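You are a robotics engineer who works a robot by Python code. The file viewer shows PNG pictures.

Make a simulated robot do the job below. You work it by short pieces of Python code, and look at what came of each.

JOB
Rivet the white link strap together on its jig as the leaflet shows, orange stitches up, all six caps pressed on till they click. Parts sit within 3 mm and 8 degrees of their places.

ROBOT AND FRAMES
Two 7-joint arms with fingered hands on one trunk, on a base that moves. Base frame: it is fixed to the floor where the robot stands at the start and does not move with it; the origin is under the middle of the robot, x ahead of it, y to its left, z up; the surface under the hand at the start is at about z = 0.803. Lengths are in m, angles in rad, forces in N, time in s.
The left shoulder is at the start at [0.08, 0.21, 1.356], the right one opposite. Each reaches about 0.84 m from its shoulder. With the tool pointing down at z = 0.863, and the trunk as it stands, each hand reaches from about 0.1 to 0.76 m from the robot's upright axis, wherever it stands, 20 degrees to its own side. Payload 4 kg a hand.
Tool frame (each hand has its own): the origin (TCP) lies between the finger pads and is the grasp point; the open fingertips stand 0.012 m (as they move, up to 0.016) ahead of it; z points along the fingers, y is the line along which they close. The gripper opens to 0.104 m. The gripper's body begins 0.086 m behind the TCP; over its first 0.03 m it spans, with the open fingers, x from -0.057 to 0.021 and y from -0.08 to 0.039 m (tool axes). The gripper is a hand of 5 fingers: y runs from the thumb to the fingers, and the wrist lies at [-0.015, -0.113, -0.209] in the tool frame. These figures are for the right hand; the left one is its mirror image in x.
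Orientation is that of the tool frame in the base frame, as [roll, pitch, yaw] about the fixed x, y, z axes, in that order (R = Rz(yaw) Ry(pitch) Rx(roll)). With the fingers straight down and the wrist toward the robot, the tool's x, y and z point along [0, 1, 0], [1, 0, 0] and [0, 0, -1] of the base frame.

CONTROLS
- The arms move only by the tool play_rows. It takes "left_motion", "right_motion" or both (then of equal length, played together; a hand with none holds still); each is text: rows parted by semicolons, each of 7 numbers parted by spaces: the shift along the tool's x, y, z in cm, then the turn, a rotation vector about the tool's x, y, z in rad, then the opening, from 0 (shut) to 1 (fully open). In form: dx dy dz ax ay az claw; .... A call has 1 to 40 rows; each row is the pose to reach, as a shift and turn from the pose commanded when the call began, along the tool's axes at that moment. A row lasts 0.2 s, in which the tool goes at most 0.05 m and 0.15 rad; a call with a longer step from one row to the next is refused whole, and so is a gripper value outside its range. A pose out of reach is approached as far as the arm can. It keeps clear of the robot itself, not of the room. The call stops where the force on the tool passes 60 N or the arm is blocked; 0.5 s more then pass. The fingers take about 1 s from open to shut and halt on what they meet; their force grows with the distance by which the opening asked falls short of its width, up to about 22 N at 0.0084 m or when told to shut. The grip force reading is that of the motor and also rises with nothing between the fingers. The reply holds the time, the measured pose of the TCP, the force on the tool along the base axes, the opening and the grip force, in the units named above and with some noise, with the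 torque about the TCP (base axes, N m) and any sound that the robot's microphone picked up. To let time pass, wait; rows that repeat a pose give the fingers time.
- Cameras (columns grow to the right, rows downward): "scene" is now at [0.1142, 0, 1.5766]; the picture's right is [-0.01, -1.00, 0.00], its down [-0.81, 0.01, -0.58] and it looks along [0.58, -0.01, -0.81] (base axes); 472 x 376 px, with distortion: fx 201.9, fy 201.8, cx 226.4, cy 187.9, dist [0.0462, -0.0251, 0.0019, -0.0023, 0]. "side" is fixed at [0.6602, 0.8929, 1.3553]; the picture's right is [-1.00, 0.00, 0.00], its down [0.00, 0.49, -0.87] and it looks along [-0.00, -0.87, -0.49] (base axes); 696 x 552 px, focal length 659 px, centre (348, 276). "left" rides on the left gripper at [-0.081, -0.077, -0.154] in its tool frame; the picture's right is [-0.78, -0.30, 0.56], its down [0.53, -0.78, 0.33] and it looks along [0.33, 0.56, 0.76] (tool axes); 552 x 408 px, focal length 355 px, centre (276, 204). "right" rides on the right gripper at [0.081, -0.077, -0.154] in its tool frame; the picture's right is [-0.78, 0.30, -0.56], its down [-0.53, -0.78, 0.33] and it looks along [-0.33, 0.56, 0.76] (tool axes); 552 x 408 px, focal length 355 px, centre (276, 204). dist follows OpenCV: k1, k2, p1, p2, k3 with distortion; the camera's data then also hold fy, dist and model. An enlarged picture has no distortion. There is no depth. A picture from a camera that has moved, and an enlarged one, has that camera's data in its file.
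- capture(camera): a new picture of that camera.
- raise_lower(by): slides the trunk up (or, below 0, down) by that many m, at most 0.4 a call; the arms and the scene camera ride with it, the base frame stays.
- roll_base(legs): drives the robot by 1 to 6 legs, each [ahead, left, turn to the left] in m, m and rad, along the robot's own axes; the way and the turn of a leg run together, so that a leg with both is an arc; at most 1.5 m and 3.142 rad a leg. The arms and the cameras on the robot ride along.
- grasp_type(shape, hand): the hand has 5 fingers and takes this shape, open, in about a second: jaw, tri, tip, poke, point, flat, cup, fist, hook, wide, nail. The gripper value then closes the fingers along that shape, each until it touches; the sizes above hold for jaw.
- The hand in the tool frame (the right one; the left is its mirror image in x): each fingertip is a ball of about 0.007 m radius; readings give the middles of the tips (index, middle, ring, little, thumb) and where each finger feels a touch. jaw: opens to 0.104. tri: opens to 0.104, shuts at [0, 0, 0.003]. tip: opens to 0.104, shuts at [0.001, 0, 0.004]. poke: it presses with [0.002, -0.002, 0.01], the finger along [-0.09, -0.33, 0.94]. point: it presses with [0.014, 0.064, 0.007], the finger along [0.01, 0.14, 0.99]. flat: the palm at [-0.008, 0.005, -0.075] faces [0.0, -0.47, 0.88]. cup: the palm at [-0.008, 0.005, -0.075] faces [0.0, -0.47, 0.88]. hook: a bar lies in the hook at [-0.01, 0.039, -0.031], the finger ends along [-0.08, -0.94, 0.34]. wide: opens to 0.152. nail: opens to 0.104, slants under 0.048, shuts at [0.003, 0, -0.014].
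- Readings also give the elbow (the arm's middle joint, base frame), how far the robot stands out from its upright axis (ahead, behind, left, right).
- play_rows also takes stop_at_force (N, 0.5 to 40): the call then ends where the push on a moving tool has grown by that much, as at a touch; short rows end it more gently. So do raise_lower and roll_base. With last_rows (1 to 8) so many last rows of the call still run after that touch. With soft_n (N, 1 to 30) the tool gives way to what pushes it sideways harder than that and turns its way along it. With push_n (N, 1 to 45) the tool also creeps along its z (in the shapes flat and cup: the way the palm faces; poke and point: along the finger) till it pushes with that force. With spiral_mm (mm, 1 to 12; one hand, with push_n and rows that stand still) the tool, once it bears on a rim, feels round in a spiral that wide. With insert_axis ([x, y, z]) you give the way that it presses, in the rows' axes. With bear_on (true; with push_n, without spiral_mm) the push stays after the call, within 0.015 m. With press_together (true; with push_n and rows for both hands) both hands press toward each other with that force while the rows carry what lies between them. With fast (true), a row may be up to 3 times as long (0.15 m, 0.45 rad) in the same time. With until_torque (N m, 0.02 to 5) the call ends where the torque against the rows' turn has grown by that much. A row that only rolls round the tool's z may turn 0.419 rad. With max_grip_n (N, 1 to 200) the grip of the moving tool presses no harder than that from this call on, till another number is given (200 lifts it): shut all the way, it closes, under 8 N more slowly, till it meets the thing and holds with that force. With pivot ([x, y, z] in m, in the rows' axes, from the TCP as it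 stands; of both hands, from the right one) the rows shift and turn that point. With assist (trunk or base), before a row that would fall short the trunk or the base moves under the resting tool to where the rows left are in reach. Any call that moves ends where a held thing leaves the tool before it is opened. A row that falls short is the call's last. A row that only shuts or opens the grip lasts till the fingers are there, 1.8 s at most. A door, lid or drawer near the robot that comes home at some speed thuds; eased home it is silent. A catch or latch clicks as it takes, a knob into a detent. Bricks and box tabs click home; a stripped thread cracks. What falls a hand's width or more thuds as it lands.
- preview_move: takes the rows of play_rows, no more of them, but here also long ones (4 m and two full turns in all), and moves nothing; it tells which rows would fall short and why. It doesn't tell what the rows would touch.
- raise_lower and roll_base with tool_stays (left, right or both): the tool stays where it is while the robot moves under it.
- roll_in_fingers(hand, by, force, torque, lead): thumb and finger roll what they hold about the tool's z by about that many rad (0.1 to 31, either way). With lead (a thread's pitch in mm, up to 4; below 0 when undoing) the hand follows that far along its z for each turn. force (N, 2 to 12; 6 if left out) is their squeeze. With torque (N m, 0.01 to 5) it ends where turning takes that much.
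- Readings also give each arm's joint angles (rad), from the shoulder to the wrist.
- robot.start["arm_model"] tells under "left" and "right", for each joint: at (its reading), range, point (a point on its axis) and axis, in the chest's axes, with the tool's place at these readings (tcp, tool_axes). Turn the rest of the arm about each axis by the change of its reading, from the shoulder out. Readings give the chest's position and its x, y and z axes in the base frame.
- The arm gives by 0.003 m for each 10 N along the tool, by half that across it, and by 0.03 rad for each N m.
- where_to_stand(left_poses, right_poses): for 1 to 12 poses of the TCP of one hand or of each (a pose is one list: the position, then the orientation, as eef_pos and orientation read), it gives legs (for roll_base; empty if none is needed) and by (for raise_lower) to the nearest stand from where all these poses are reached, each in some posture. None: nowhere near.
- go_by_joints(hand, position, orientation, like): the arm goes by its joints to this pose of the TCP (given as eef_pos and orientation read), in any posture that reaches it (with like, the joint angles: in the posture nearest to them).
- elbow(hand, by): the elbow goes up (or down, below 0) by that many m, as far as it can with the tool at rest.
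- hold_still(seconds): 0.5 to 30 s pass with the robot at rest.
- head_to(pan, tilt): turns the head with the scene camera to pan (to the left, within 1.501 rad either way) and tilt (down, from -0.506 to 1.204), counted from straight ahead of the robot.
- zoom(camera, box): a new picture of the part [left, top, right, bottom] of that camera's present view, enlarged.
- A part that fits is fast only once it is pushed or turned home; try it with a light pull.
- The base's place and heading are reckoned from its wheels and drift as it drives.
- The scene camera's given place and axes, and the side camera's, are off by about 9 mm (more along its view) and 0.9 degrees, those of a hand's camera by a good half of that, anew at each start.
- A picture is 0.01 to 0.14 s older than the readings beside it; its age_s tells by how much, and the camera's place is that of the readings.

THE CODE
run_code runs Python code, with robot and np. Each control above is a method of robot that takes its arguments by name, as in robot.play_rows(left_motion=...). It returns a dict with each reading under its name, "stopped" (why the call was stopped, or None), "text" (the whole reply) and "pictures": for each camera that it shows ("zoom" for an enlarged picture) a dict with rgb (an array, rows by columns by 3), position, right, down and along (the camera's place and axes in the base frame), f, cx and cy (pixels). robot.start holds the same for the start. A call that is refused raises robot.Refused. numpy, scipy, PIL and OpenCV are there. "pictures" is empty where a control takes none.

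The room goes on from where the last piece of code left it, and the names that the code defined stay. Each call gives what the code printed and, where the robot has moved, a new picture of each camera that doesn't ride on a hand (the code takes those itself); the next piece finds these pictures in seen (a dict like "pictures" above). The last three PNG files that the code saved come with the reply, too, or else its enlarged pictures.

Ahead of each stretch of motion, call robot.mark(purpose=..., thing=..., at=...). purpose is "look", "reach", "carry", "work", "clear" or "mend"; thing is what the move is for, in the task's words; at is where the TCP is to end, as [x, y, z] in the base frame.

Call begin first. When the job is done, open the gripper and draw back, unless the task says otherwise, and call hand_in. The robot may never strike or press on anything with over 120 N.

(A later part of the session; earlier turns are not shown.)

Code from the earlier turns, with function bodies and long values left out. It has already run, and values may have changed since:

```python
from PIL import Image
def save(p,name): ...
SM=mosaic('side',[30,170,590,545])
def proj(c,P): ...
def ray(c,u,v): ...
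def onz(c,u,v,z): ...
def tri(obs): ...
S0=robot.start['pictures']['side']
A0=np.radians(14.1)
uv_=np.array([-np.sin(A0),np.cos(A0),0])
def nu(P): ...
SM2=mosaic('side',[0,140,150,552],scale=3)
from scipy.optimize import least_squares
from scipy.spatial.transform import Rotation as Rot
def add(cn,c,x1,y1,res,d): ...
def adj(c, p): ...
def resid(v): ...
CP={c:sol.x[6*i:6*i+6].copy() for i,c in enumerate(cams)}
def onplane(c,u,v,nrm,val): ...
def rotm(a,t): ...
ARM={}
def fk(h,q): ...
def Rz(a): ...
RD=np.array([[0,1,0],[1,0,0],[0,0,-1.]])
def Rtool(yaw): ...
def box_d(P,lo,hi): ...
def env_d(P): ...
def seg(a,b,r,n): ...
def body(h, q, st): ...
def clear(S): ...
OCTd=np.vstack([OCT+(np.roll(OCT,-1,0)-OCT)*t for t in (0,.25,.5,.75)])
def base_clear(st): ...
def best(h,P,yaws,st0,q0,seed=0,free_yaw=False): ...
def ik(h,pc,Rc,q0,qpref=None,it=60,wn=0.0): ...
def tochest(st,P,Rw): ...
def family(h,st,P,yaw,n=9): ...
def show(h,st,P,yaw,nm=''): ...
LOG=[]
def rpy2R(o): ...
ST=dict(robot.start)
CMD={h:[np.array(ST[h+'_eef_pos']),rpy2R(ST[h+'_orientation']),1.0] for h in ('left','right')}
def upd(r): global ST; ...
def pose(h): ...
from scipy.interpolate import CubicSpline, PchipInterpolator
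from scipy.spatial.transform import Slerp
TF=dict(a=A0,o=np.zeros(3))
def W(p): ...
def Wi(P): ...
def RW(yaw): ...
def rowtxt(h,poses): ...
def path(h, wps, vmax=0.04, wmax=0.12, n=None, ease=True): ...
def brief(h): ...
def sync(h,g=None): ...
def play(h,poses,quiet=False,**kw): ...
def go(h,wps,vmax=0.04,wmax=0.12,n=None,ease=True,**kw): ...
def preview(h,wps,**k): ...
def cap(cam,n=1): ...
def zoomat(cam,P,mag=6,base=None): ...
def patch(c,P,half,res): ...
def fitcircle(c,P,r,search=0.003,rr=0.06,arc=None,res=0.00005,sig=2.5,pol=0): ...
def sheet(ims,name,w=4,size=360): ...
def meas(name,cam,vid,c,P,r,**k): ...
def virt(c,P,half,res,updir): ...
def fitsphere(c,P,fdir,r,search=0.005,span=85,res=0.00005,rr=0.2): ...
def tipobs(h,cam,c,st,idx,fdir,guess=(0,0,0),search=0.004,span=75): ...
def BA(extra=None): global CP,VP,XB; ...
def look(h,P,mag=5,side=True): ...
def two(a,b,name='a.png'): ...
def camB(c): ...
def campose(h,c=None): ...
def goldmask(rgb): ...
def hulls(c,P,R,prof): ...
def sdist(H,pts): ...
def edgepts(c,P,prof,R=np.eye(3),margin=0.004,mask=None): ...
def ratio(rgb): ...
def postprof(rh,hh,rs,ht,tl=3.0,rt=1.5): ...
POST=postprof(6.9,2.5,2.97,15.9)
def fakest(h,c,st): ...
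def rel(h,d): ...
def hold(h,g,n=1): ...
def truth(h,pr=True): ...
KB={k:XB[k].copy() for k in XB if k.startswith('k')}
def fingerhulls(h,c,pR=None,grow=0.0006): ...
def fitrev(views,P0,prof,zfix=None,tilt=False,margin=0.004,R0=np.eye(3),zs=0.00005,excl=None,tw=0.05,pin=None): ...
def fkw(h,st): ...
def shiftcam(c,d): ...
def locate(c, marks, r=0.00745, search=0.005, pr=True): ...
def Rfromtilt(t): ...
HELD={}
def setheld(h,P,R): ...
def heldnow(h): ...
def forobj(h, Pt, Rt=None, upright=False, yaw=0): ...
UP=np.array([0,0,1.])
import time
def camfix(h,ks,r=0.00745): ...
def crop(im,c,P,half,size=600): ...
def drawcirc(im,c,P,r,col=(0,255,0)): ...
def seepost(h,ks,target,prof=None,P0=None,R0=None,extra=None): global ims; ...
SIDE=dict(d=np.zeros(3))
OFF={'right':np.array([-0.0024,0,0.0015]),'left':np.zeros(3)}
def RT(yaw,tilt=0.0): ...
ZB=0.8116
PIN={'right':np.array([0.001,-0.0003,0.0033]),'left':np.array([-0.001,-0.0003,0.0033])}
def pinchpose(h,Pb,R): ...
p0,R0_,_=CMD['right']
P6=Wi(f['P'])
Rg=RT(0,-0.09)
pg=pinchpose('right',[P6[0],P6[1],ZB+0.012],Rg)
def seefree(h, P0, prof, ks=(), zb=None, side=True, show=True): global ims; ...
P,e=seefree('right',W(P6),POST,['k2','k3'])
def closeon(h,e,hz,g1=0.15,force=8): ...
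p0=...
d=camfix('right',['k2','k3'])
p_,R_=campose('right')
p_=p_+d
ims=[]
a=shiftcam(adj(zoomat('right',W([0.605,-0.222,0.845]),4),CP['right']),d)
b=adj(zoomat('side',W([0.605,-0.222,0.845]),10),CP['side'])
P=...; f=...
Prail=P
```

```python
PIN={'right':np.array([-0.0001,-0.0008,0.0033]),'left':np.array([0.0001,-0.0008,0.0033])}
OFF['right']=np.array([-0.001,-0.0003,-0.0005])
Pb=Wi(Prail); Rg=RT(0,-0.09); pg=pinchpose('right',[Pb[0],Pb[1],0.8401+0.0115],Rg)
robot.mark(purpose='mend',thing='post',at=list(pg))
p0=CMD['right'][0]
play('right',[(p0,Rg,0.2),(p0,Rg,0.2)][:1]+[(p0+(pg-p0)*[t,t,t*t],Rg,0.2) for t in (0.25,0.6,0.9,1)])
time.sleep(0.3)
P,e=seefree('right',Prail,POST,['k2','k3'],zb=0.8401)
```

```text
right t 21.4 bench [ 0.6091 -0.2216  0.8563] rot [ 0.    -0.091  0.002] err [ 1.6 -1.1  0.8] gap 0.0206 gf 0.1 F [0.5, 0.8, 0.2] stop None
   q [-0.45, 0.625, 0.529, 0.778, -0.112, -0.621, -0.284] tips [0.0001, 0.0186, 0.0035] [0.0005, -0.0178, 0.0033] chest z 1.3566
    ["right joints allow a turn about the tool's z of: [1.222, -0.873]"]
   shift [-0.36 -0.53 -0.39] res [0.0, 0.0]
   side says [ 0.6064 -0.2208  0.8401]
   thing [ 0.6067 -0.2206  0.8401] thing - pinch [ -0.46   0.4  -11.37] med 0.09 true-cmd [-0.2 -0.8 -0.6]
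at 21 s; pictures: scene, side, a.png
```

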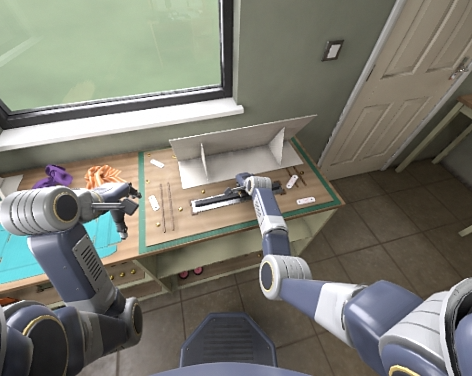

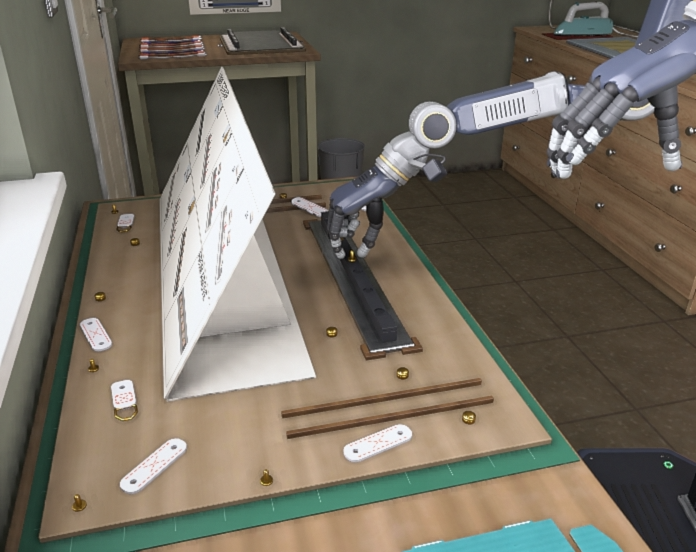

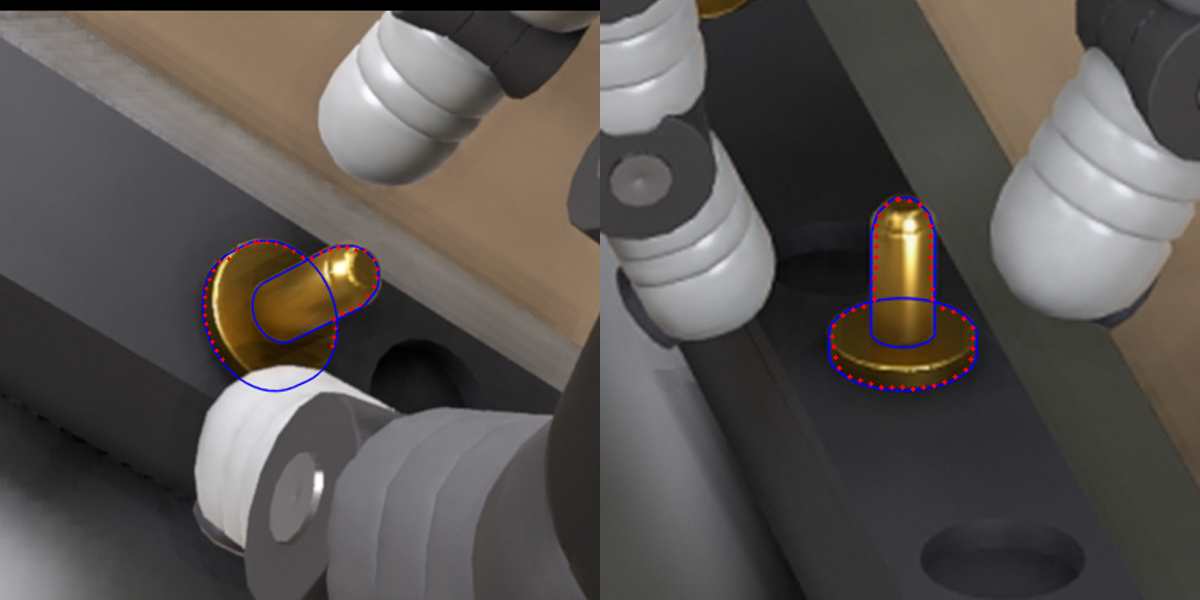

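```python
closeon('right',e,0.0104,force=6)
def intool(h,f,d=None):
    p_,R_=campose(h); p_=p_+LASTD[0]
    q=R_.T@(f['P']+f['R'][:,2]*0.0105-p_); print('   shank point 10.5 mm up, in the tool frame',np.round(q*1000,2))
LASTD=[np.zeros(3)]
_camfix=camfix
def camfix(h,ks,**k):
    LASTD[0]=_camfix(h,ks,**k); return LASTD[0]
f=seepost('right',['k2','k3'],P,P0=P+0.0005*UP,R0=np.eye(3)); intool('right',f)
```

```text
right t 23.1 bench [ 0.6071 -0.2208  0.8546] rot [ 0.    -0.091  0.002] err [ 0.  -1.2  0.1] gap 0.0004 gf 6.2 F [-0.9, -0.2, 0.2] stop None
   q [-0.452, 0.621, 0.529, 0.782, -0.113, -0.623, -0.283] tips [0.0015, 0.0048, 0.004] [-0.0001, -0.0113, 0.0032] chest z 1.3566
    ['right_touch: [[0.0003, 0.0009, 0.0041], -, -, -, [0.0002, -0.0049, 0.0031]]', "right joints allow a turn about the tool's z of: [1.222, -0.873]"]
   shift [-0.81 -0.73 -0.2 ] res [0.01, 0.01]
   part - target [-1.79 -0.26  0.17] tilt [ 0.013 -0.021] med 0.11
   shank point 10.5 mm up, in the tool frame [-0.86 -2.46  3.39]
at 23 s; pictures: scene, side, a.png
```

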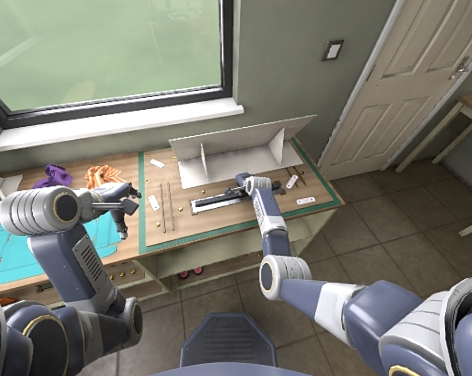

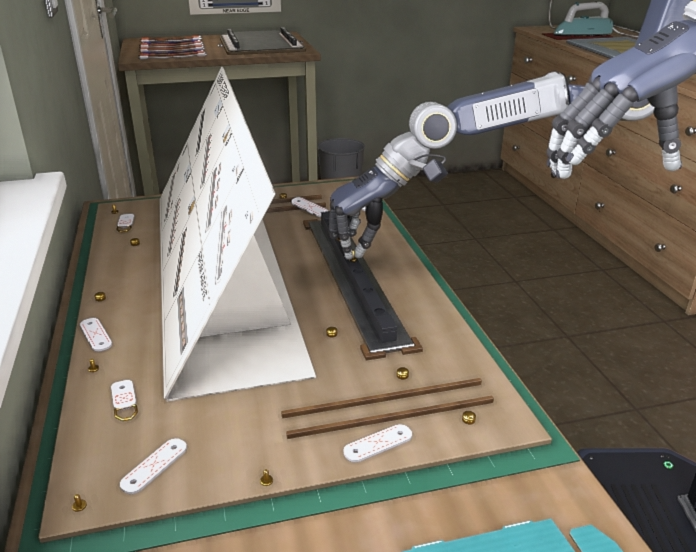

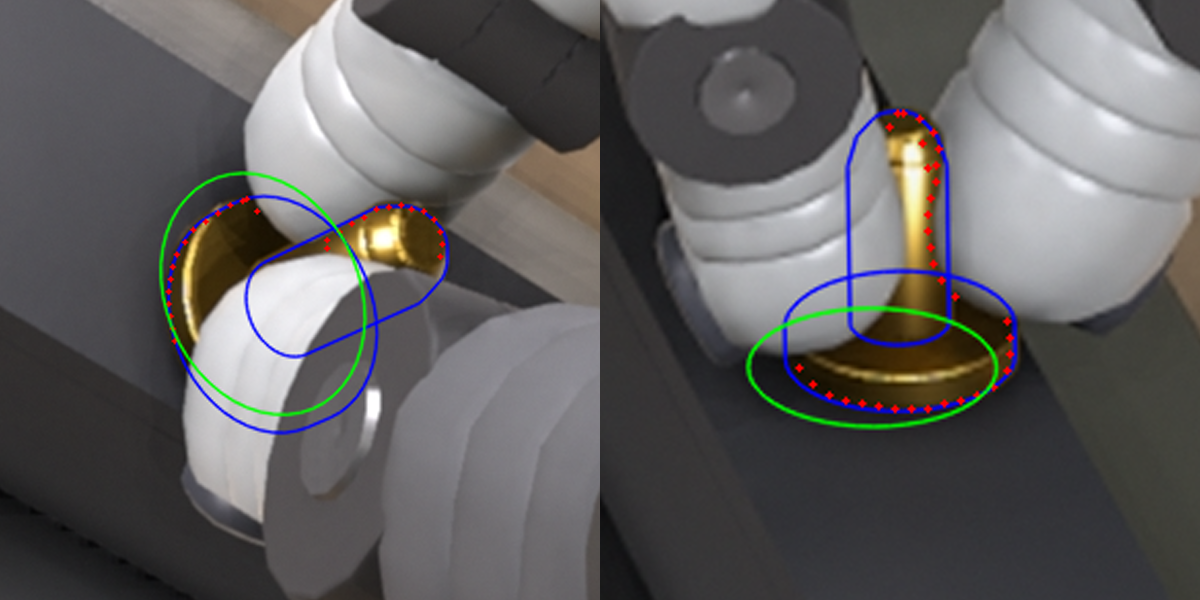

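```python
setheld('right',f['P'],f['R']); pt,Rt=forobj('right',KB['k4']+0.001*UP,upright=True); p0=CMD['right'][0]
robot.mark(purpose='carry',thing='post',at=list(pt-0.003*UP))
go('right',[(p0+0.2*(pt-p0)+0.003*UP,Rt,0),(p0+0.85*(pt-p0)+0.002*UP,Rt,0),(pt,Rt,0)],vmax=0.008)
time.sleep(0.3); f=seepost('right',['k2','k3'],KB['k4']); intool('right',f)
```

```text
right t 24.3 bench [ 0.6106 -0.2413  0.8564] rot [-0.02  -0.102  0.001] err [ 1.4 -1.3  1.1] gap 0.0005 gf 6.1 F [-0.1, -0.8, -0.1] stop None
   q [-0.412, 0.623, 0.52, 0.778, -0.091, -0.614, -0.337] tips [0.0007, 0.0046, 0.0037] [-0.0001, -0.0113, 0.0032] chest z 1.3566
    ['right_touch: [[0.0001, 0.0008, 0.0043], -, -, -, [-0.0002, -0.0044, 0.003]]', "right joints allow a turn about the tool's z of: [1.222, -0.873]"]
   shift [-1.06  0.82 -0.32] res [0.01, 0.01]
   part - target [ 0.09 -0.31  1.62] tilt [ 0.014 -0.012] med 0.1
   shank point 10.5 mm up, in the tool frame [-1.16 -2.09  3.31]
at 24 s; pictures: scene, side, a.png
```

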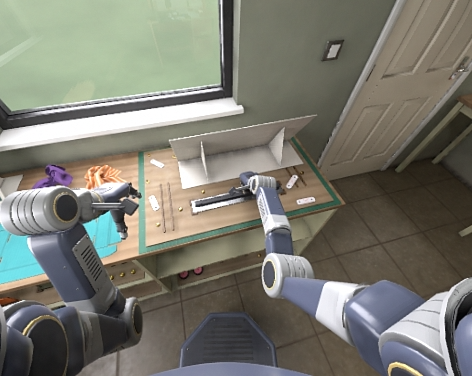

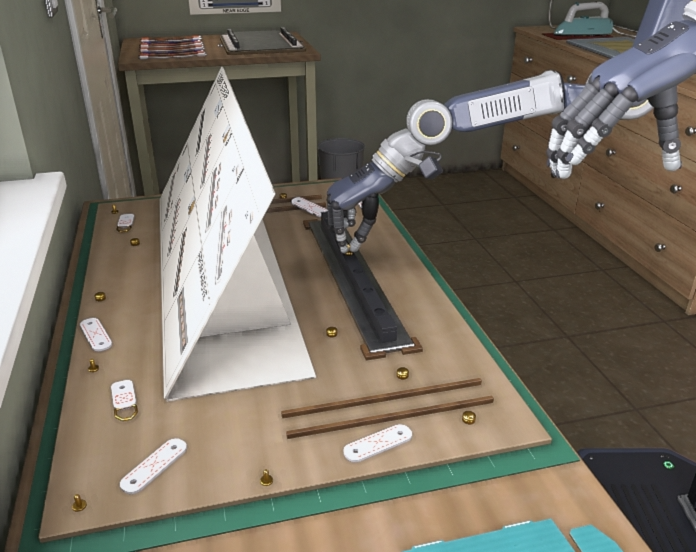

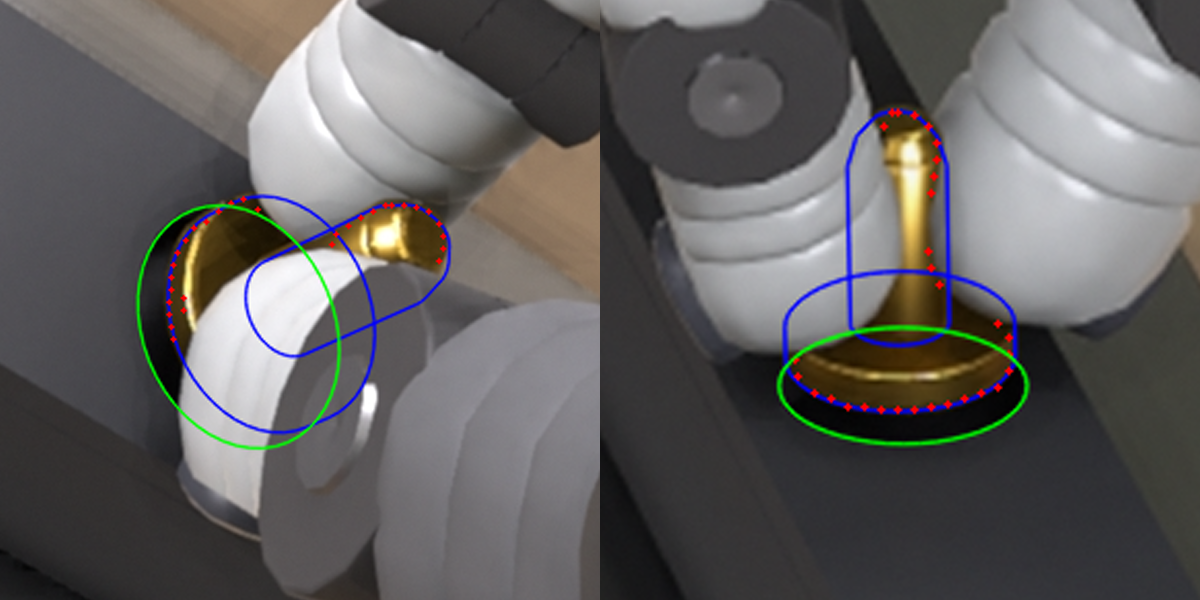

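```python
go('right',[(rel('right',[-0.0002,0.0003,-0.0034]),None,0)],n=2,ease=False)
time.sleep(0.2); f=seepost('right',['k2','k3'],KB['k4'],P0=KB['k4']-0.0015*UP,R0=np.eye(3)); intool('right',f)
```

```text
right t 25.1 bench [ 0.6101 -0.2394  0.8527] rot [-0.022 -0.105  0.004] err [0.7 0.1 0.8] gap 0.0004 gf 5.8 F [-1.2, -0.5, 1.3] stop None
   q [-0.41, 0.623, 0.518, 0.764, -0.093, -0.6, -0.333] tips [0.0007, 0.0049, 0.0043] [-0.0001, -0.0113, 0.0032] chest z 1.3567
    ['right_touch: [[-0.0004, 0.0014, 0.0031], -, -, -, [-0.001, -0.0075, 0.005]]', "right joints allow a turn about the tool's z of: [1.222, -0.873]"]
   shift [-1.11 -0.82  0.19] res [0.01, 0.01]
   part - target [-0.33  0.51 -0.55] tilt [ 0.026 -0.091] med 0.2
   shank point 10.5 mm up, in the tool frame [-1.85 -1.48  2.02]
at 25 s; pictures: scene, side, a.png
```

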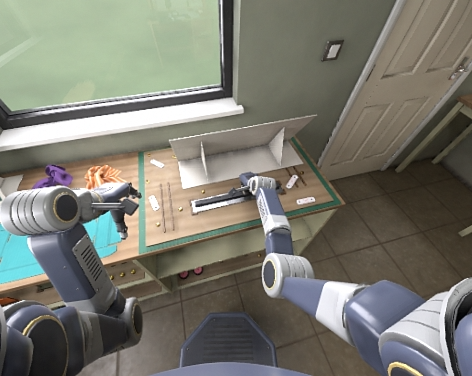

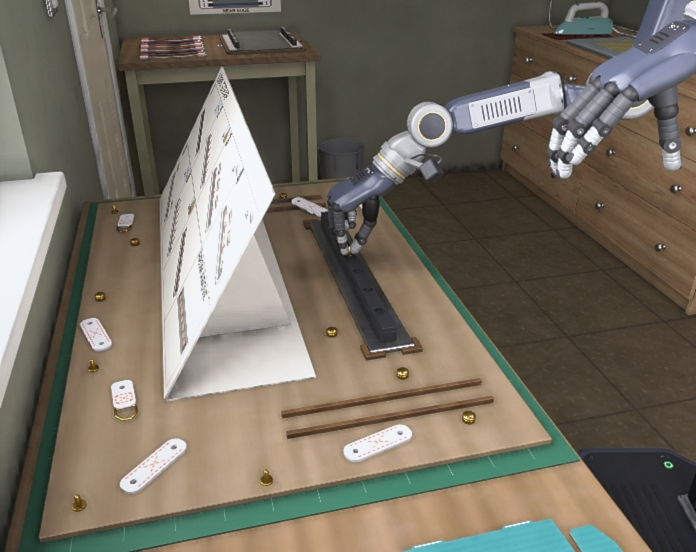

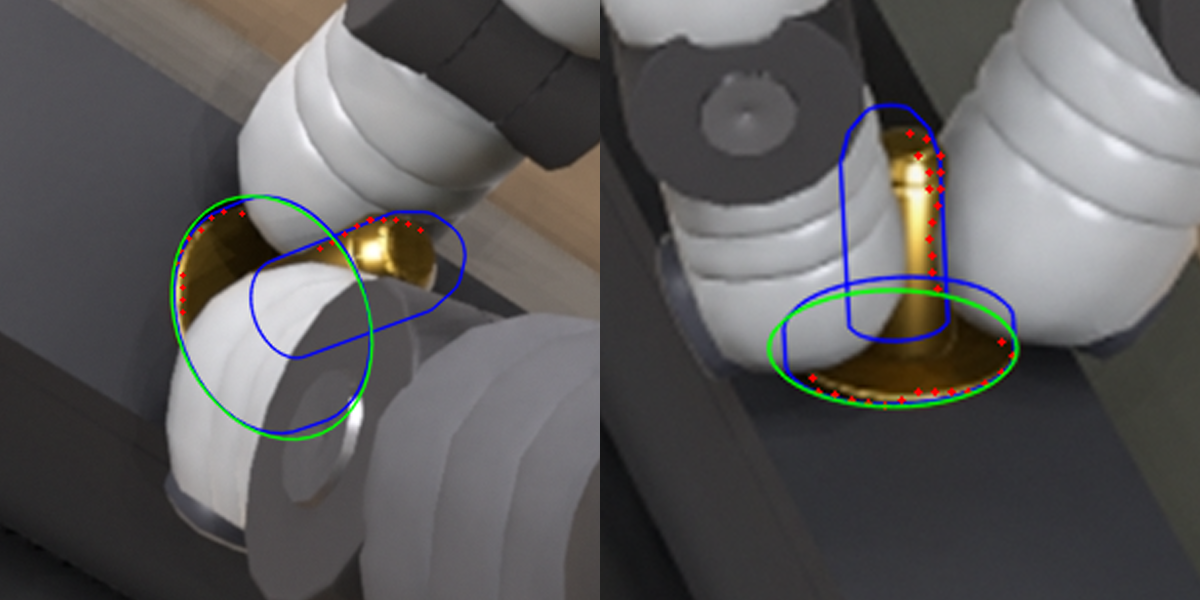

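```python
robot.mark(purpose='clear',thing='post',at=list(rel('right',[0,0,0.03])))
p0,R0_,_=CMD['right']
play('right',[(p0+0.0004*UP,R0_,0.18)],quiet=True)
save(zoomat('side',KB['k4'],10),'a.png')
def simq(h,q,poses,wts=None,pref=None,k=0.0):
    out=[]; q=np.array(q,float); wts=np.ones(7) if wts is None else wts
    for pc,Rc in poses:
        for it in range(3):
            p,R,pts,axs=fk(h,q); e=np.r_[pc-p,0.25*Rot.from_matrix(Rc@R.T).as_rotvec()]; J=np.vstack([np.cross(axs,p-pts).T,0.25*axs.T])
            Wi_=np.diag(1/wts); Ji=Wi_@J.T@np.linalg.inv(J@Wi_@J.T+1e-6*np.eye(6)); q=q+Ji@e
            if pref is not None and it==0: q=q+(np.eye(7)-Ji@J)@(pref-q)*k
        out.append(q.copy())
    return out
qs=[np.array(robot.start['right_joint angles'])]+[np.array(l['right_joint angles']) for l in LOG]
for i in range(len(qs)-1):
    if np.abs(qs[i+1]-qs[i]).max()>0.08:
        pa,Ra,_,_=fk('right',qs[i]); pb,Rb,_,_=fk('right',qs[i+1]); sl=Slerp([0,1],Rot.from_matrix([Ra,Rb]))
        q=simq('right',qs[i],[(pa+(pb-pa)*t,sl(t).as_matrix()) for t in np.linspace(0,1,21)[1:]])[-1]
        print(i,np.round(qs[i+1],3),'pred err',np.round(q-qs[i+1],3))
```

```text
1 [-0.4    0.391  0.508  1.155  0.051 -0.888 -0.398] pred err [-0.025  0.006  0.04  -0.    -0.008 -0.001 -0.014]
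2 [-0.279  0.487  0.553  0.935  0.094 -0.789 -0.588] pred err [ 0.016 -0.004 -0.031  0.     0.008  0.001  0.012]
5 [-0.281  0.656  0.504  0.756 -0.059 -0.667 -0.473] pred err [-0.007  0.002  0.017 -0.    -0.006  0.    -0.008]
11 [-0.635  0.297  0.518  1.126 -0.056 -0.656 -0.136] pred err [-0.002  0.     0.004 -0.    -0.     0.    -0.001]
13 [-0.412  0.639  0.527  0.784 -0.11  -0.648 -0.332] pred err [ 0.008 -0.003 -0.018  0.     0.006 -0.001  0.008]
at 27 s; pictures: scene, side, a.png
```

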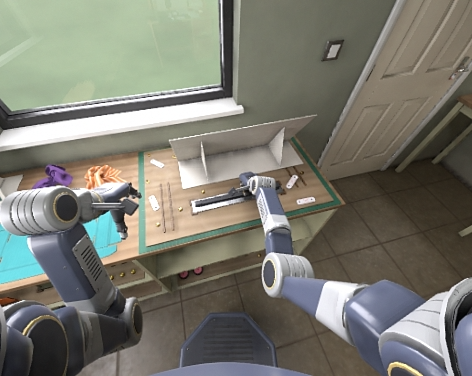

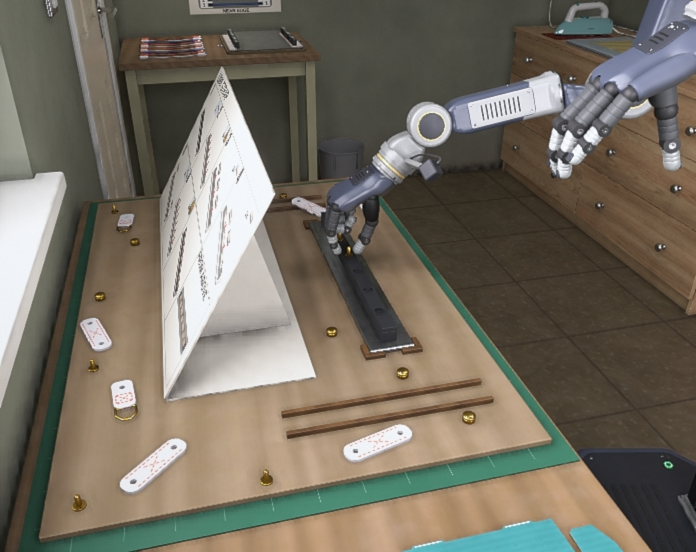

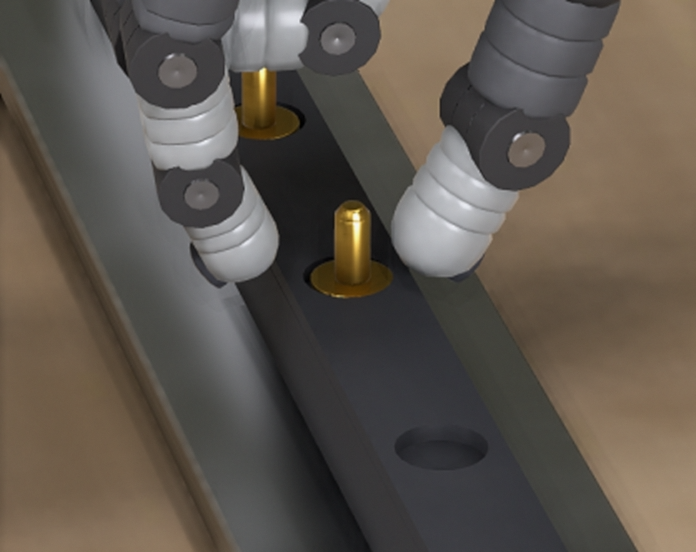

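```python
S0c=adj(S0,CP['side']); SMc=adj(SM,CP['side']); SM2c=adj(SM2,CP['side'])
tl=onplane(S0c,274.6,193.8,uv_,0.0317); print('top left',nu(tl),'bottom left',nu(onplane(S0c,164.3,398.6,uv_,0.0317)))
print('top right',nu(onplane(S0c,222,66.6,UP,tl[2])), 'bottom right',nu(onz(S0c,159.7,199.3,0.815)))
print('table back',[nu(onz(SM2c,u,v,0.80)) for u,v in [(250,186),(130,750),(15,1220)]])
for zz in (0.95,0.97,0.99): print(zz,nu(onz(SM2c,188,97,zz)),'wall', nu(onz(SM2c,108,101,zz)))
print('bench front right',nu(onz(SMc,*proj(adj(SM,np.array([0.0042,0.0013,-0.0038,-0.0032,0.0003,0.0001])),W([0.467,-0.651,0.809])),0.80)))
old=adj(SM,np.array([0.0042,0.0013,-0.0038,-0.0032,0.0003,0.0001]))
def fromortho(col,row,z): return onz(SMc,*proj(old,W([1.1-row*0.0005,0.25-col*0.0005,0.809])),z)
PARTS={}; ims=[]
for k,(c_,r_) in dict(P1=(141,185),P2=(113,572),P3=(618,179),P4=(1666,183)).items():
    P=fromortho(c_,r_,ZB+0.0025)-0.0025*UP; b=adj(zoomat('side',P,10),CP['side'])
    for mg in (0.008,0.002): f=fitrev([b],P,POST,zfix=ZB,margin=mg); P=f['P']
    PARTS[k]=Wi(P); print(k,np.round(Wi(P),4),round(f['med'],2))
def capprof(r=8.0,h=8.0,ht=10.5): return [[(0,r-0.2),(0.2,r),(h-1,r),(h,r-0.8),(h+(ht-h)*0.55,r*0.62),(h+(ht-h)*0.9,r*0.28),(ht,0.1)]]
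P=fromortho(188,1078,ZB+0.006)-0.006*UP; b=adj(zoomat('side',P,16),CP['side']); P=fitrev([b],P,capprof(),zfix=ZB,margin=0.008)['P']
l=adj(zoomat('left',P,10),CP['left']); E=[edgepts(c,P,capprof(),margin=0.005) for c in (b,l)]
def rs_(v): return np.concatenate([(sdist(hulls(c,P+np.r_[v[2*i:2*i+2],0]*0.001,np.eye(3),capprof(*v[4:])),e)+0.5)*np.linalg.norm(P-c['position'])/c['f']*1000 for i,(c,e) in enumerate(zip((b,l),E))])
s=least_squares(rs_,[0,0,0,0,8,8,10.5],loss='soft_l1',f_scale=0.1,diff_step=None); print('cap',np.round(s.x,2),np.median(np.abs(s.fun))); CAP=capprof(*s.x[4:])
for k,(c_,r_) in dict(C1=(188,1078),C2=(391,975),C3=(625,837),C4=(998,171),C5=(1368,269),C6=(1662,867)).items():
    P=fromortho(c_,r_,ZB+0.005)-0.005*UP; b=adj(zoomat('side',P,12),CP['side'])
    for mg in (0.008,0.002): f=fitrev([b],P,CAP,zfix=ZB,margin=mg); P=f['P']
    PARTS[k]=Wi(P); print(k,np.round(Wi(P),4),round(f['med'],2)); ims.append(crop(f['ims'][0],b,P+0.005*UP,0.016,300))
for k,hs in dict(L1=[(178,293),(262,380)],L2=[(148,781),(178,898)],L3=[(731,191),(846,152)],L5=[(1464,1181),(1585,1184)],T1=[(515,256)],T2=[(1603,231)]).items():
    o=[]
    for c_,r_ in hs:
        f=fitcircle(SMc,fromortho(c_,r_,ZB+0.005),0.0037,search=0.002,rr=0.12); o.append(Wi(f['P'])); ims.append(f['im']); print(k,np.round(o[-1],4),round(f['r']*1000,2),end='  ')
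    PARTS[k]=np.array(o); print('pitch',np.linalg.norm(o[0]-o[-1]).round(4))
sheet(ims,'a.png',8,200)
```

```text
top left [0.761 0.032 1.076] bottom left [0.913 0.032 0.819]
top right [ 0.762 -0.613  1.076] bottom right [ 0.913 -0.618  0.815]
table back [array([ 1.071, -0.679,  0.8  ]), array([ 1.068, -0.048,  0.8  ]), array([1.071, 0.198, 0.8  ])]
0.95 [ 1.057 -0.449  0.95 ] wall [ 1.1   -0.454  0.95 ]
0.97 [ 1.047 -0.393  0.97 ] wall [ 1.088 -0.397  0.97 ]
0.99 [ 1.036 -0.336  0.99 ] wall [ 1.075 -0.34   0.99 ]
bench front right [ 0.455 -0.679  0.8  ]
P1 [1.0011 0.1748 0.8116] 0.06
P2 [0.8093 0.1892 0.8116] 0.06
P3 [ 1.004  -0.0612  0.8116] 0.08
P4 [ 1.0005 -0.5803  0.8116] 0.16
cap [ 0.14  0.59  0.03  1.29  7.69  9.07 10.5 ] 0.07880965054518552
C1 [0.5603 0.1547 0.8116] 0.05
C2 [0.6103 0.0547 0.8116] 0.05
C3 [ 0.6785 -0.0606  0.8116] 0.06
C4 [ 1.0066 -0.2444  0.8116] 0.07
C5 [ 0.9583 -0.426   0.8116] 0.07
C6 [ 0.6639 -0.5658  0.8116] 0.1
L1 [0.9474 0.1592 0.8166] 3.63  L1 [0.9041 0.1179 0.8166] 3.66  pitch 0.0598
L2 [0.7063 0.1746 0.8166] 3.58  L2 [0.6486 0.1594 0.8166] 3.56  pitch 0.0596
L3 [ 0.9966 -0.1126  0.8166] 3.66  L3 [ 1.0162 -0.1694  0.8166] 3.63  pitch 0.0601
L5 [ 0.509  -0.472   0.8166] 3.68  L5 [ 0.5071 -0.5316  0.8166] 3.73  pitch 0.0596
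T1 [ 0.9649 -0.0065  0.8166] 3.63  pitch 0.0
T2 [ 0.9761 -0.5407  0.8166] 3.68  pitch 0.0
at 27 s; pictures: a.png
```

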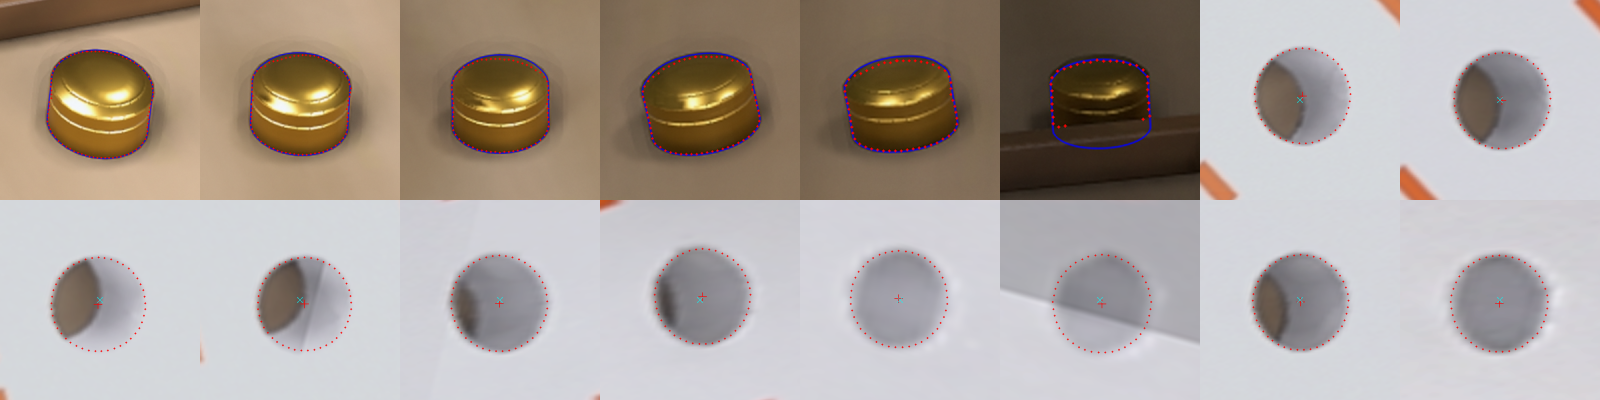

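```python
LA=np.array([0.913,0,0.815]); LB=np.array([0.761,0,1.076]); Lt=(LB-LA)/np.linalg.norm(LB-LA); Ln=np.array([Lt[2],0,-Lt[0]])
def env_d(P):
    Q=np.stack([(P-LA)@Lt,P[...,1],(P-LA)@Ln],-1)
    return dict(leaf=box_d(Q,[0,-0.619,-0.004],[np.linalg.norm(LB-LA),0.033,0.001]),
      sill=box_d(P,[1.042,-0.40,0.935],[1.3,2,0.985]), wall=1.083-P[...,0],
      guss=np.minimum(box_d(P,[0.732,-0.1,0.8],[0.79,-0.094,0.98]),box_d(P,[0.732,-0.493,0.8],[0.79,-0.487,0.98])))
HS=np.array(seg([-0.015,-0.113,-0.209],[-0.015,-0.02,-0.09],0.043,6)+[(-0.015,-0.113,-0.209,0.052),(0.081,-0.077,-0.154,0.026)]
   +seg([0,-0.043,-0.1],[0,-0.04,-0.06],0.02,3)+seg([0,-0.035,-0.04],[0,-0.022,0],0.011,3)
   +seg([0.005,0.025,-0.08],[0.005,0.035,-0.04],0.013,3)+seg([-0.04,0.025,-0.08],[-0.04,0.03,-0.05],0.015,2)+[(0.0,0.022,0,0.009)])
def base_clear(st):
    P=OCTd@Rz(st[2])[:2,:2].T+np.array(st[:2])
    return min(box_d(P,[0.455,-0.679],[1.1,2]).min(),(1.06-P[:,0]).min())
def Rb(yaw,tilt=0.0): return Rtool(yaw)@rotm([1,0,0],tilt)
def simpath(h,st,q,wps,step=0.03,detail=False):
    # wps in the bench frame: (p,R); returns the least clearances, joint margin, last joints
    p,R,_,_=body(h,q,st); P=[p]+[np.array(w[0],float) for w in wps]; Rs=Rot.from_matrix([R]+[w[1] for w in wps])
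    L=[max(np.linalg.norm(P[i+1]-P[i])/step,(Rs[i].inv()*Rs[i+1]).magnitude()/0.1,0.5) for i in range(len(P)-1)]; s=np.r_[0,np.cumsum(L)]
    t=np.unique(np.r_[np.linspace(0,s[-1],int(s[-1])+2),s]); pp=PchipInterpolator(s,np.array(P))(t); rr=Slerp(s,Rs)(t).as_matrix()
    m=dict(leaf=1,sill=1,wall=1,guss=1,jm=9,err=0,table=1); lim=ARM[h]['lim']; q=np.array(q,float)
    for ti,a_,b_ in zip(t,pp,rr):
        q=simq(h,q,[tochest(st,a_,b_)])[-1]; pw,Rw,S,pts=body(h,q,st); c=clear(S)
        for k in c: m[k]=min(m[k],c[k])
        m['table']=min(m['table'],float((box_d(S[len(HS):,:3],[0.455,-0.679,0],[1.07,2,0.84])-S[len(HS):,3]).min()))
        jm=np.minimum(q-lim[:,0],lim[:,1]-q); jm[3]=min(jm[3],q[3]-0.1); m['jm']=min(m['jm'],jm.min()); m['err']=max(m['err'],np.linalg.norm(pw-a_))
        if detail and np.any(np.abs(s-ti)<1e-9): print('   ',np.round(a_,3),'q',np.round(q,2),'elbow',np.round(pts[3],2),{k:round(v,3) for k,v in c.items()})
        if m['err']>0.01: break
    return {k:round(float(v),3) for k,v in m.items()},q
def stand_now():
    C=np.array(ST['chest axes']).T; o=Wi(np.array(ST['chest position'])); hd=np.arctan2(C[1,0],C[0,0])-TF['a']
    return np.array([o[0]-0.005*np.cos(hd),o[1]-0.005*np.sin(hd),hd,o[2]-1.3563])
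st0=stand_now(); print(st0)
q=np.array(ST['right_joint angles']); pnow=Wi(CMD['right'][0])
trav=np.array([0.42,-0.30,0.96])
m,qT=simpath('right',st0,q,[(pnow+[0,0,0.04],Rb(0,-0.09)),(Rz(-A0)@trav,Rb(-A0,-0.09))]); print(m,np.round(qT,2))
res=[]; t0=time.time()
for st in [(n_,u_,hd,dz) for n_,u_ in [(0.18,-0.7),(0.19,-0.8),(0.23,-0.87),(0.3,-0.92),(0.38,-0.95),(0.48,-0.96)] for hd in (0.6,0.785,1.1) for dz in (0,-0.1)]:
    if base_clear(st)<0.012: continue
    for yaw in (0.5,):
        R=Rb(yaw,-0.09); P4=PARTS['P4']
        m,q2=simpath('right',st,qT,[([0.85,-0.76,0.90],R),([0.99,-0.66,0.87],R),([P4[0],P4[1],0.86],R),([P4[0],P4[1],0.826],R),([P4[0]-0.005,P4[1]-0.01,0.85],R),([0.93,-0.70,0.865],R),([0.72,-0.69,0.875],R),([0.6,-0.5,0.885],Rb(0.3,-0.09)),([0.607,-0.361,0.87],Rb(0,-0.09)),([0.607,-0.361,0.853],Rb(0,-0.09))],step=0.05)
        if m['err']<0.003: print(st,round(base_clear(st),3),yaw,m)
print(time.time()-t0)
```

```text
[-2.06155154e-03  2.29401593e-06 -2.46091425e-01  3.00000000e-04]
{'leaf': 0.145, 'sill': 0.388, 'wall': 0.429, 'guss': 0.149, 'jm': 0.625, 'err': 0.0, 'table': 0.171} [-0.39 -0.16  0.77  1.94  0.36 -1.13 -0.37]
(0.18, -0.7, 0.785, -0.1) 0.023 0.5 {'leaf': -0.004, 'sill': 0.152, 'wall': 0.026, 'guss': 0.083, 'jm': 0.394, 'err': 0.0, 'table': 0.069}
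(0.18, -0.7, 1.1, 0) 0.014 0.5 {'leaf': 0.022, 'sill': 0.152, 'wall': 0.026, 'guss': 0.042, 'jm': -0.213, 'err': 0.0, 'table': 0.142}
(0.19, -0.8, 0.785, -0.1) 0.029 0.5 {'leaf': 0.019, 'sill': 0.152, 'wall': 0.026, 'guss': 0.083, 'jm': 0.056, 'err': 0.0, 'table': 0.106}
(0.23, -0.87, 1.1, 0) 0.028 0.5 {'leaf': 0.017, 'sill': 0.152, 'wall': 0.026, 'guss': 0.082, 'jm': -0.126, 'err': 0.001, 'table': 0.142}
(0.23, -0.87, 1.1, -0.1) 0.028 0.5 {'leaf': 0.016, 'sill': 0.152, 'wall': 0.026, 'guss': 0.082, 'jm': 0.464, 'err': 0.0, 'table': 0.104}
2.037222385406494
at 27 s; pictures: none, as the robot has not moved
```

```python
def pathP4(yaw,uo=-0.73,yj=0.0):
    R=Rb(yaw,-0.09); P4=PARTS['P4']
    return [([0.82,uo-0.04,0.91],R),([0.975,uo+0.05,0.875],R),([P4[0],P4[1],0.855],R),([P4[0],P4[1],0.826],R),([P4[0]-0.003,P4[1]-0.012,0.85],R),([0.92,uo,0.865],R),([0.70,uo,0.875],R),([0.59,-0.52,0.885],Rb((yaw+yj)/2,-0.09)),([0.607,-0.361,0.87],Rb(yj,-0.09)),([0.607,-0.361,0.853],Rb(yj,-0.09))]
res=[]
for st in [(n_,u_,hd,dz) for n_,u_ in [(0.23,-0.87),(0.27,-0.91),(0.32,-0.94),(0.40,-0.96),(0.48,-0.97)] for hd in (0.785,1.0,1.2,1.57) for dz in (-0.05,-0.12)]:
    if base_clear(st)<0.02: continue
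    for yaw,yj in ((0.4,0),(0.8,0),(0.8,0.4)):
        m,q2=simpath('right',st,qT,pathP4(yaw,yj=yj),step=0.05)
        if m['err']<0.003 and m['jm']>0.1: res.append((m['leaf'],st,round(base_clear(st),3),yaw,yj,m))
for r_ in sorted(res,key=lambda x:-x[0])[:14]: print(r_[1:])
r_=sorted(res,key=lambda x:-x[0])[0]; simpath('right',r_[1],qT,pathP4(r_[3],yj=r_[4]),detail=True)
```

```text
((0.27, -0.91, 1.57, -0.05), np.float64(0.043), 0.4, 0, {'leaf': 0.026, 'sill': 0.155, 'wall': 0.029, 'guss': 0.081, 'jm': 0.101, 'err': 0.0, 'table': 0.135})
((0.23, -0.87, 1.0, -0.12), np.float64(0.044), 0.8, 0, {'leaf': 0.023, 'sill': 0.147, 'wall': 0.021, 'guss': 0.088, 'jm': 0.338, 'err': 0.0, 'table': 0.096})
((0.23, -0.87, 1.0, -0.12), np.float64(0.044), 0.8, 0.4, {'leaf': 0.023, 'sill': 0.147, 'wall': 0.021, 'guss': 0.082, 'jm': 0.343, 'err': 0.0, 'table': 0.095})
((0.27, -0.91, 1.0, -0.05), np.float64(0.055), 0.8, 0.4, {'leaf': 0.023, 'sill': 0.147, 'wall': 0.021, 'guss': 0.082, 'jm': 0.202, 'err': 0.0, 'table': 0.142})
((0.27, -0.91, 1.0, -0.12), np.float64(0.055), 0.8, 0.4, {'leaf': 0.023, 'sill': 0.147, 'wall': 0.021, 'guss': 0.082, 'jm': 0.347, 'err': 0.0, 'table': 0.117})
((0.27, -0.91, 1.2, -0.12), np.float64(0.043), 0.8, 0, {'leaf': 0.023, 'sill': 0.147, 'wall': 0.021, 'guss': 0.088, 'jm': 0.263, 'err': 0.001, 'table': 0.091})
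((0.27, -0.91, 1.57, -0.05), np.float64(0.043), 0.8, 0.4, {'leaf': 0.023, 'sill': 0.147, 'wall': 0.021, 'guss': 0.082, 'jm': 0.118, 'err': 0.0, 'table': 0.141})
((0.27, -0.91, 1.57, -0.12), np.float64(0.043), 0.8, 0, {'leaf': 0.023, 'sill': 0.147, 'wall': 0.021, 'guss': 0.088, 'jm': 0.141, 'err': 0.0, 'table': 0.066})
((0.27, -0.91, 1.57, -0.12), np.float64(0.043), 0.8, 0.4, {'leaf': 0.023, 'sill': 0.147, 'wall': 0.021, 'guss': 0.082, 'jm': 0.14, 'err': 0.0, 'table': 0.062})
((0.32, -0.94, 1.0, -0.12), np.float64(0.055), 0.8, 0.4, {'leaf': 0.023, 'sill': 0.147, 'wall': 0.021, 'guss': 0.082, 'jm': 0.141, 'err': 0.0, 'table': 0.139})
((0.32, -0.94, 1.57, -0.12), np.float64(0.03), 0.8, 0.4, {'leaf': 0.023, 'sill': 0.147, 'wall': 0.021, 'guss': 0.057, 'jm': 0.148, 'err': 0.0, 'table': 0.08})
((0.4, -0.96, 1.2, -0.12), np.float64(0.037), 0.8, 0.4, {'leaf': 0.023, 'sill': 0.147, 'wall': 0.021, 'guss': 0.082, 'jm': 0.203, 'err': 0.0, 'table': 0.119})
((0.27, -0.91, 1.2, -0.05), np.float64(0.043), 0.4, 0, {'leaf': 0.013, 'sill': 0.155, 'wall': 0.029, 'guss': 0.081, 'jm': 0.115, 'err': 0.0, 'table': 0.142})
((0.23, -0.87, 1.0, -0.12), np.float64(0.044), 0.4, 0, {'leaf': 0.011, 'sill': 0.155, 'wall': 0.029, 'guss': 0.081, 'jm': 0.36, 'err': 0.0, 'table': 0.102})
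    [ 0.57  -0.488  0.91 ] q [-0.39 -0.16  0.77  1.94  0.36 -1.13 -0.37] elbow [ 0.49 -0.89  1.01] {'leaf': 0.124, 'sill': 0.422, 'wall': 0.446, 'guss': 0.107}
    [ 0.82 -0.77  0.91] q [ 0.01 -0.61  1.12  1.97  0.39 -0.94  0.22] elbow [ 0.46 -1.01  1.07] {'leaf': 0.099, 'sill': 0.391, 'wall': 0.209, 'guss': 0.225}
    [ 0.975 -0.68   0.875] q [-1.04 -0.68  1.84  1.3   0.41 -0.83  0.35] elbow [ 0.63 -0.94  1.07] {'leaf': 0.035, 'sill': 0.254, 'wall': 0.054, 'guss': 0.143}
    [ 1.001 -0.58   0.855] q [-1.47 -0.79  1.95  0.98  0.34 -0.74  0.59] elbow [ 0.69 -0.87  1.09] {'leaf': 0.043, 'sill': 0.155, 'wall': 0.029, 'guss': 0.083}
    [ 1.001 -0.58   0.826] q [-1.51 -0.77  1.95  0.88  0.32 -0.65  0.61] elbow [ 0.68 -0.86  1.09] {'leaf': 0.029, 'sill': 0.16, 'wall': 0.029, 'guss': 0.081}
    [ 0.998 -0.592  0.85 ] q [-1.42 -0.77  1.94  1.    0.34 -0.73  0.57] elbow [ 0.68 -0.88  1.09] {'leaf': 0.038, 'sill': 0.168, 'wall': 0.032, 'guss': 0.086}
    [ 0.92  -0.73   0.865] q [-0.64 -0.5   1.67  1.52  0.39 -0.85  0.17] elbow [ 0.55 -0.95  1.04] {'leaf': 0.046, 'sill': 0.315, 'wall': 0.109, 'guss': 0.175}
    [ 0.7   -0.73   0.875] q [ 0.46 -0.72  0.36  2.12 -0.15 -0.78  0.59] elbow [ 0.38 -1.02  1.09] {'leaf': 0.125, 'sill': 0.432, 'wall': 0.329, 'guss': 0.207}
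    [ 0.59  -0.52   0.885] q [ 0.8  -0.02 -0.85  1.77 -0.74 -1.61  1.33] elbow [ 0.48 -0.85  1.01] {'leaf': 0.162, 'sill': 0.423, 'wall': 0.445, 'guss': 0.1}
    [ 0.607 -0.361  0.87 ] q [ 0.37  0.69 -0.78  0.98 -0.25 -1.7   1.8 ] elbow [ 0.56 -0.66  1.07] {'leaf': 0.136, 'sill': 0.391, 'wall': 0.432, 'guss': 0.117}
    [ 0.607 -0.361  0.853] q [ 0.36  0.68 -0.78  0.92 -0.25 -1.65  1.82] elbow [ 0.56 -0.67  1.07] {'leaf': 0.139, 'sill': 0.393, 'wall': 0.432, 'guss': 0.117}
at 27 s; pictures: none, as the robot has not moved
```

```python
for st,yaw,yj in (((0.21,-0.85,0.9,-0.12),0.5,0.2),((0.19,-0.82,0.785,-0.12),0.5,0.1)):
    print(st,round(base_clear(st),3)); print(simpath('right',st,qT,pathP4(yaw,yj=yj),detail=True)[0])
for p in ([0.6,-0.36,0.85],[1.0,-0.58,0.826]):
    pass
print(robot.where_to_stand(right_poses=[list(W([1.0,-0.58,0.826]))+list(Rot.from_matrix(RT(0.5,-0.09)).as_euler('xyz')),list(W([0.607,-0.361,0.853]))+list(Rot.from_matrix(RT(0.1,-0.09)).as_euler('xyz'))])['text'])
```

```text
(0.21, -0.85, 0.9, -0.12) 0.048
    [ 0.707 -0.706  0.84 ] q [-0.39 -0.16  0.77  1.94  0.36 -1.13 -0.37] elbow [ 0.4  -0.97  0.94] {'leaf': 0.114, 'sill': 0.411, 'wall': 0.314, 'guss': 0.172}
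    [ 0.82 -0.77  0.91] q [-0.16  0.34  0.97  1.88  0.04 -1.41 -0.48] elbow [ 0.46 -0.83  0.95] {'leaf': 0.11, 'sill': 0.389, 'wall': 0.207, 'guss': 0.237}
    [ 0.975 -0.68   0.875] q [ 0.14  0.83  0.83  1.07 -0.23 -1.02 -0.53] elbow [ 0.57 -0.76  1.02] {'leaf': 0.038, 'sill': 0.252, 'wall': 0.052, 'guss': 0.152}
    [ 1.001 -0.58   0.855] q [ 0.18  1.02  0.76  0.57 -0.47 -0.75 -0.25] elbow [ 0.6  -0.74  1.07] {'leaf': 0.028, 'sill': 0.153, 'wall': 0.026, 'guss': 0.086}
    [ 1.001 -0.58   0.826] q [ 0.22  1.01  0.75  0.47 -0.48 -0.65 -0.23] elbow [ 0.61 -0.75  1.07] {'leaf': 0.026, 'sill': 0.159, 'wall': 0.026, 'guss': 0.084}
    [ 0.998 -0.592  0.85 ] q [ 0.18  0.99  0.77  0.63 -0.43 -0.76 -0.29] elbow [ 0.6  -0.75  1.06] {'leaf': 0.034, 'sill': 0.166, 'wall': 0.029, 'guss': 0.09}
    [ 0.92  -0.73   0.865] q [ 0.04  0.62  0.91  1.38 -0.09 -1.15 -0.6 ] elbow [ 0.52 -0.78  0.99] {'leaf': 0.057, 'sill': 0.314, 'wall': 0.107, 'guss': 0.186}
    [ 0.7   -0.73   0.875] q [-0.62 -0.28  0.79  2.12 -0.02 -1.22  0.32] elbow [ 0.41 -1.01  0.95] {'leaf': 0.125, 'sill': 0.431, 'wall': 0.327, 'guss': 0.205}
    [ 0.59  -0.52   0.885] q [-0.84  0.33  0.37  1.67 -0.72 -1.52  0.87] elbow [ 0.41 -0.84  0.95] {'leaf': 0.157, 'sill': 0.424, 'wall': 0.44, 'guss': 0.102}
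    [ 0.607 -0.361  0.87 ] q [-0.69  0.9   0.33  0.74 -0.95 -1.34  1.23] elbow [ 0.42 -0.69  1.04] {'leaf': 0.155, 'sill': 0.387, 'wall': 0.428, 'guss': 0.115}
    [ 0.607 -0.361  0.853] q [-0.68  0.89  0.33  0.7  -0.95 -1.3   1.27] elbow [ 0.42 -0.7   1.03] {'leaf': 0.163, 'sill': 0.388, 'wall': 0.428, 'guss': 0.115}
{'leaf': 0.022, 'sill': 0.153, 'wall': 0.026, 'guss': 0.084, 'jm': 0.368, 'err': 0.0, 'table': 0.104}
(0.19, -0.82, 0.785, -0.12) 0.048
    [ 0.7   -0.734  0.84 ] q [-0.39 -0.16  0.77  1.94  0.36 -1.13 -0.37] elbow [ 0.36 -0.96  0.94] {'leaf': 0.141, 'sill': 0.436, 'wall': 0.322, 'guss': 0.202}
    [ 0.82 -0.77  0.91] q [-0.15  0.43  0.92  1.78  0.02 -1.4  -0.55] elbow [ 0.45 -0.81  0.96] {'leaf': 0.11, 'sill': 0.389, 'wall': 0.207, 'guss': 0.237}
    [ 0.975 -0.68   0.875] q [ 0.13  0.9   0.79  0.91 -0.24 -0.97 -0.54] elbow [ 0.57 -0.76  1.04] {'leaf': 0.038, 'sill': 0.252, 'wall': 0.052, 'guss': 0.152}
    [ 1.001 -0.58   0.855] q [ 0.2   1.13  0.7   0.32 -0.5  -0.65 -0.2 ] elbow [ 0.61 -0.75  1.09] {'leaf': 0.034, 'sill': 0.153, 'wall': 0.026, 'guss': 0.086}
    [ 1.001 -0.58   0.826] q [ 0.26  1.15  0.67  0.14 -0.54 -0.53 -0.13] elbow [ 0.62 -0.77  1.1 ] {'leaf': 0.026, 'sill': 0.159, 'wall': 0.026, 'guss': 0.084}
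    [ 0.998 -0.592  0.85 ] q [ 0.19  1.08  0.73  0.4  -0.46 -0.68 -0.27] elbow [ 0.6  -0.75  1.08] {'leaf': 0.035, 'sill': 0.166, 'wall': 0.029, 'guss': 0.09}
    [ 0.92  -0.73   0.865] q [ 0.02  0.7   0.88  1.26 -0.11 -1.12 -0.65] elbow [ 0.52 -0.77  1.  ] {'leaf': 0.057, 'sill': 0.314, 'wall': 0.107, 'guss': 0.186}
    [ 0.7   -0.73   0.875] q [-0.69 -0.16  0.89  2.06  0.04 -1.23  0.14] elbow [ 0.38 -0.97  0.94] {'leaf': 0.125, 'sill': 0.431, 'wall': 0.327, 'guss': 0.205}
    [ 0.59  -0.52   0.885] q [-0.93  0.35  0.45  1.65 -0.73 -1.49  0.84] elbow [ 0.38 -0.83  0.95] {'leaf': 0.159, 'sill': 0.424, 'wall': 0.442, 'guss': 0.101}
    [ 0.607 -0.361  0.87 ] q [-0.76  0.95  0.39  0.66 -1.02 -1.34  1.3 ] elbow [ 0.39 -0.68  1.05] {'leaf': 0.158, 'sill': 0.391, 'wall': 0.432, 'guss': 0.116}
    [ 0.607 -0.361  0.853] q [-0.75  0.94  0.39  0.61 -1.02 -1.3   1.34] elbow [ 0.4  -0.68  1.05] {'leaf': 0.166, 'sill': 0.392, 'wall': 0.432, 'guss': 0.116}
{'leaf': 0.022, 'sill': 0.153, 'wall': 0.026, 'guss': 0.084, 'jm': 0.039, 'err': 0.0, 'table': 0.102}
legs: [[0.3, -0.525, 0.0], [0.0, 0.0, 1.047]]
by: -0.3
at 27 s; pictures: scene, side
```

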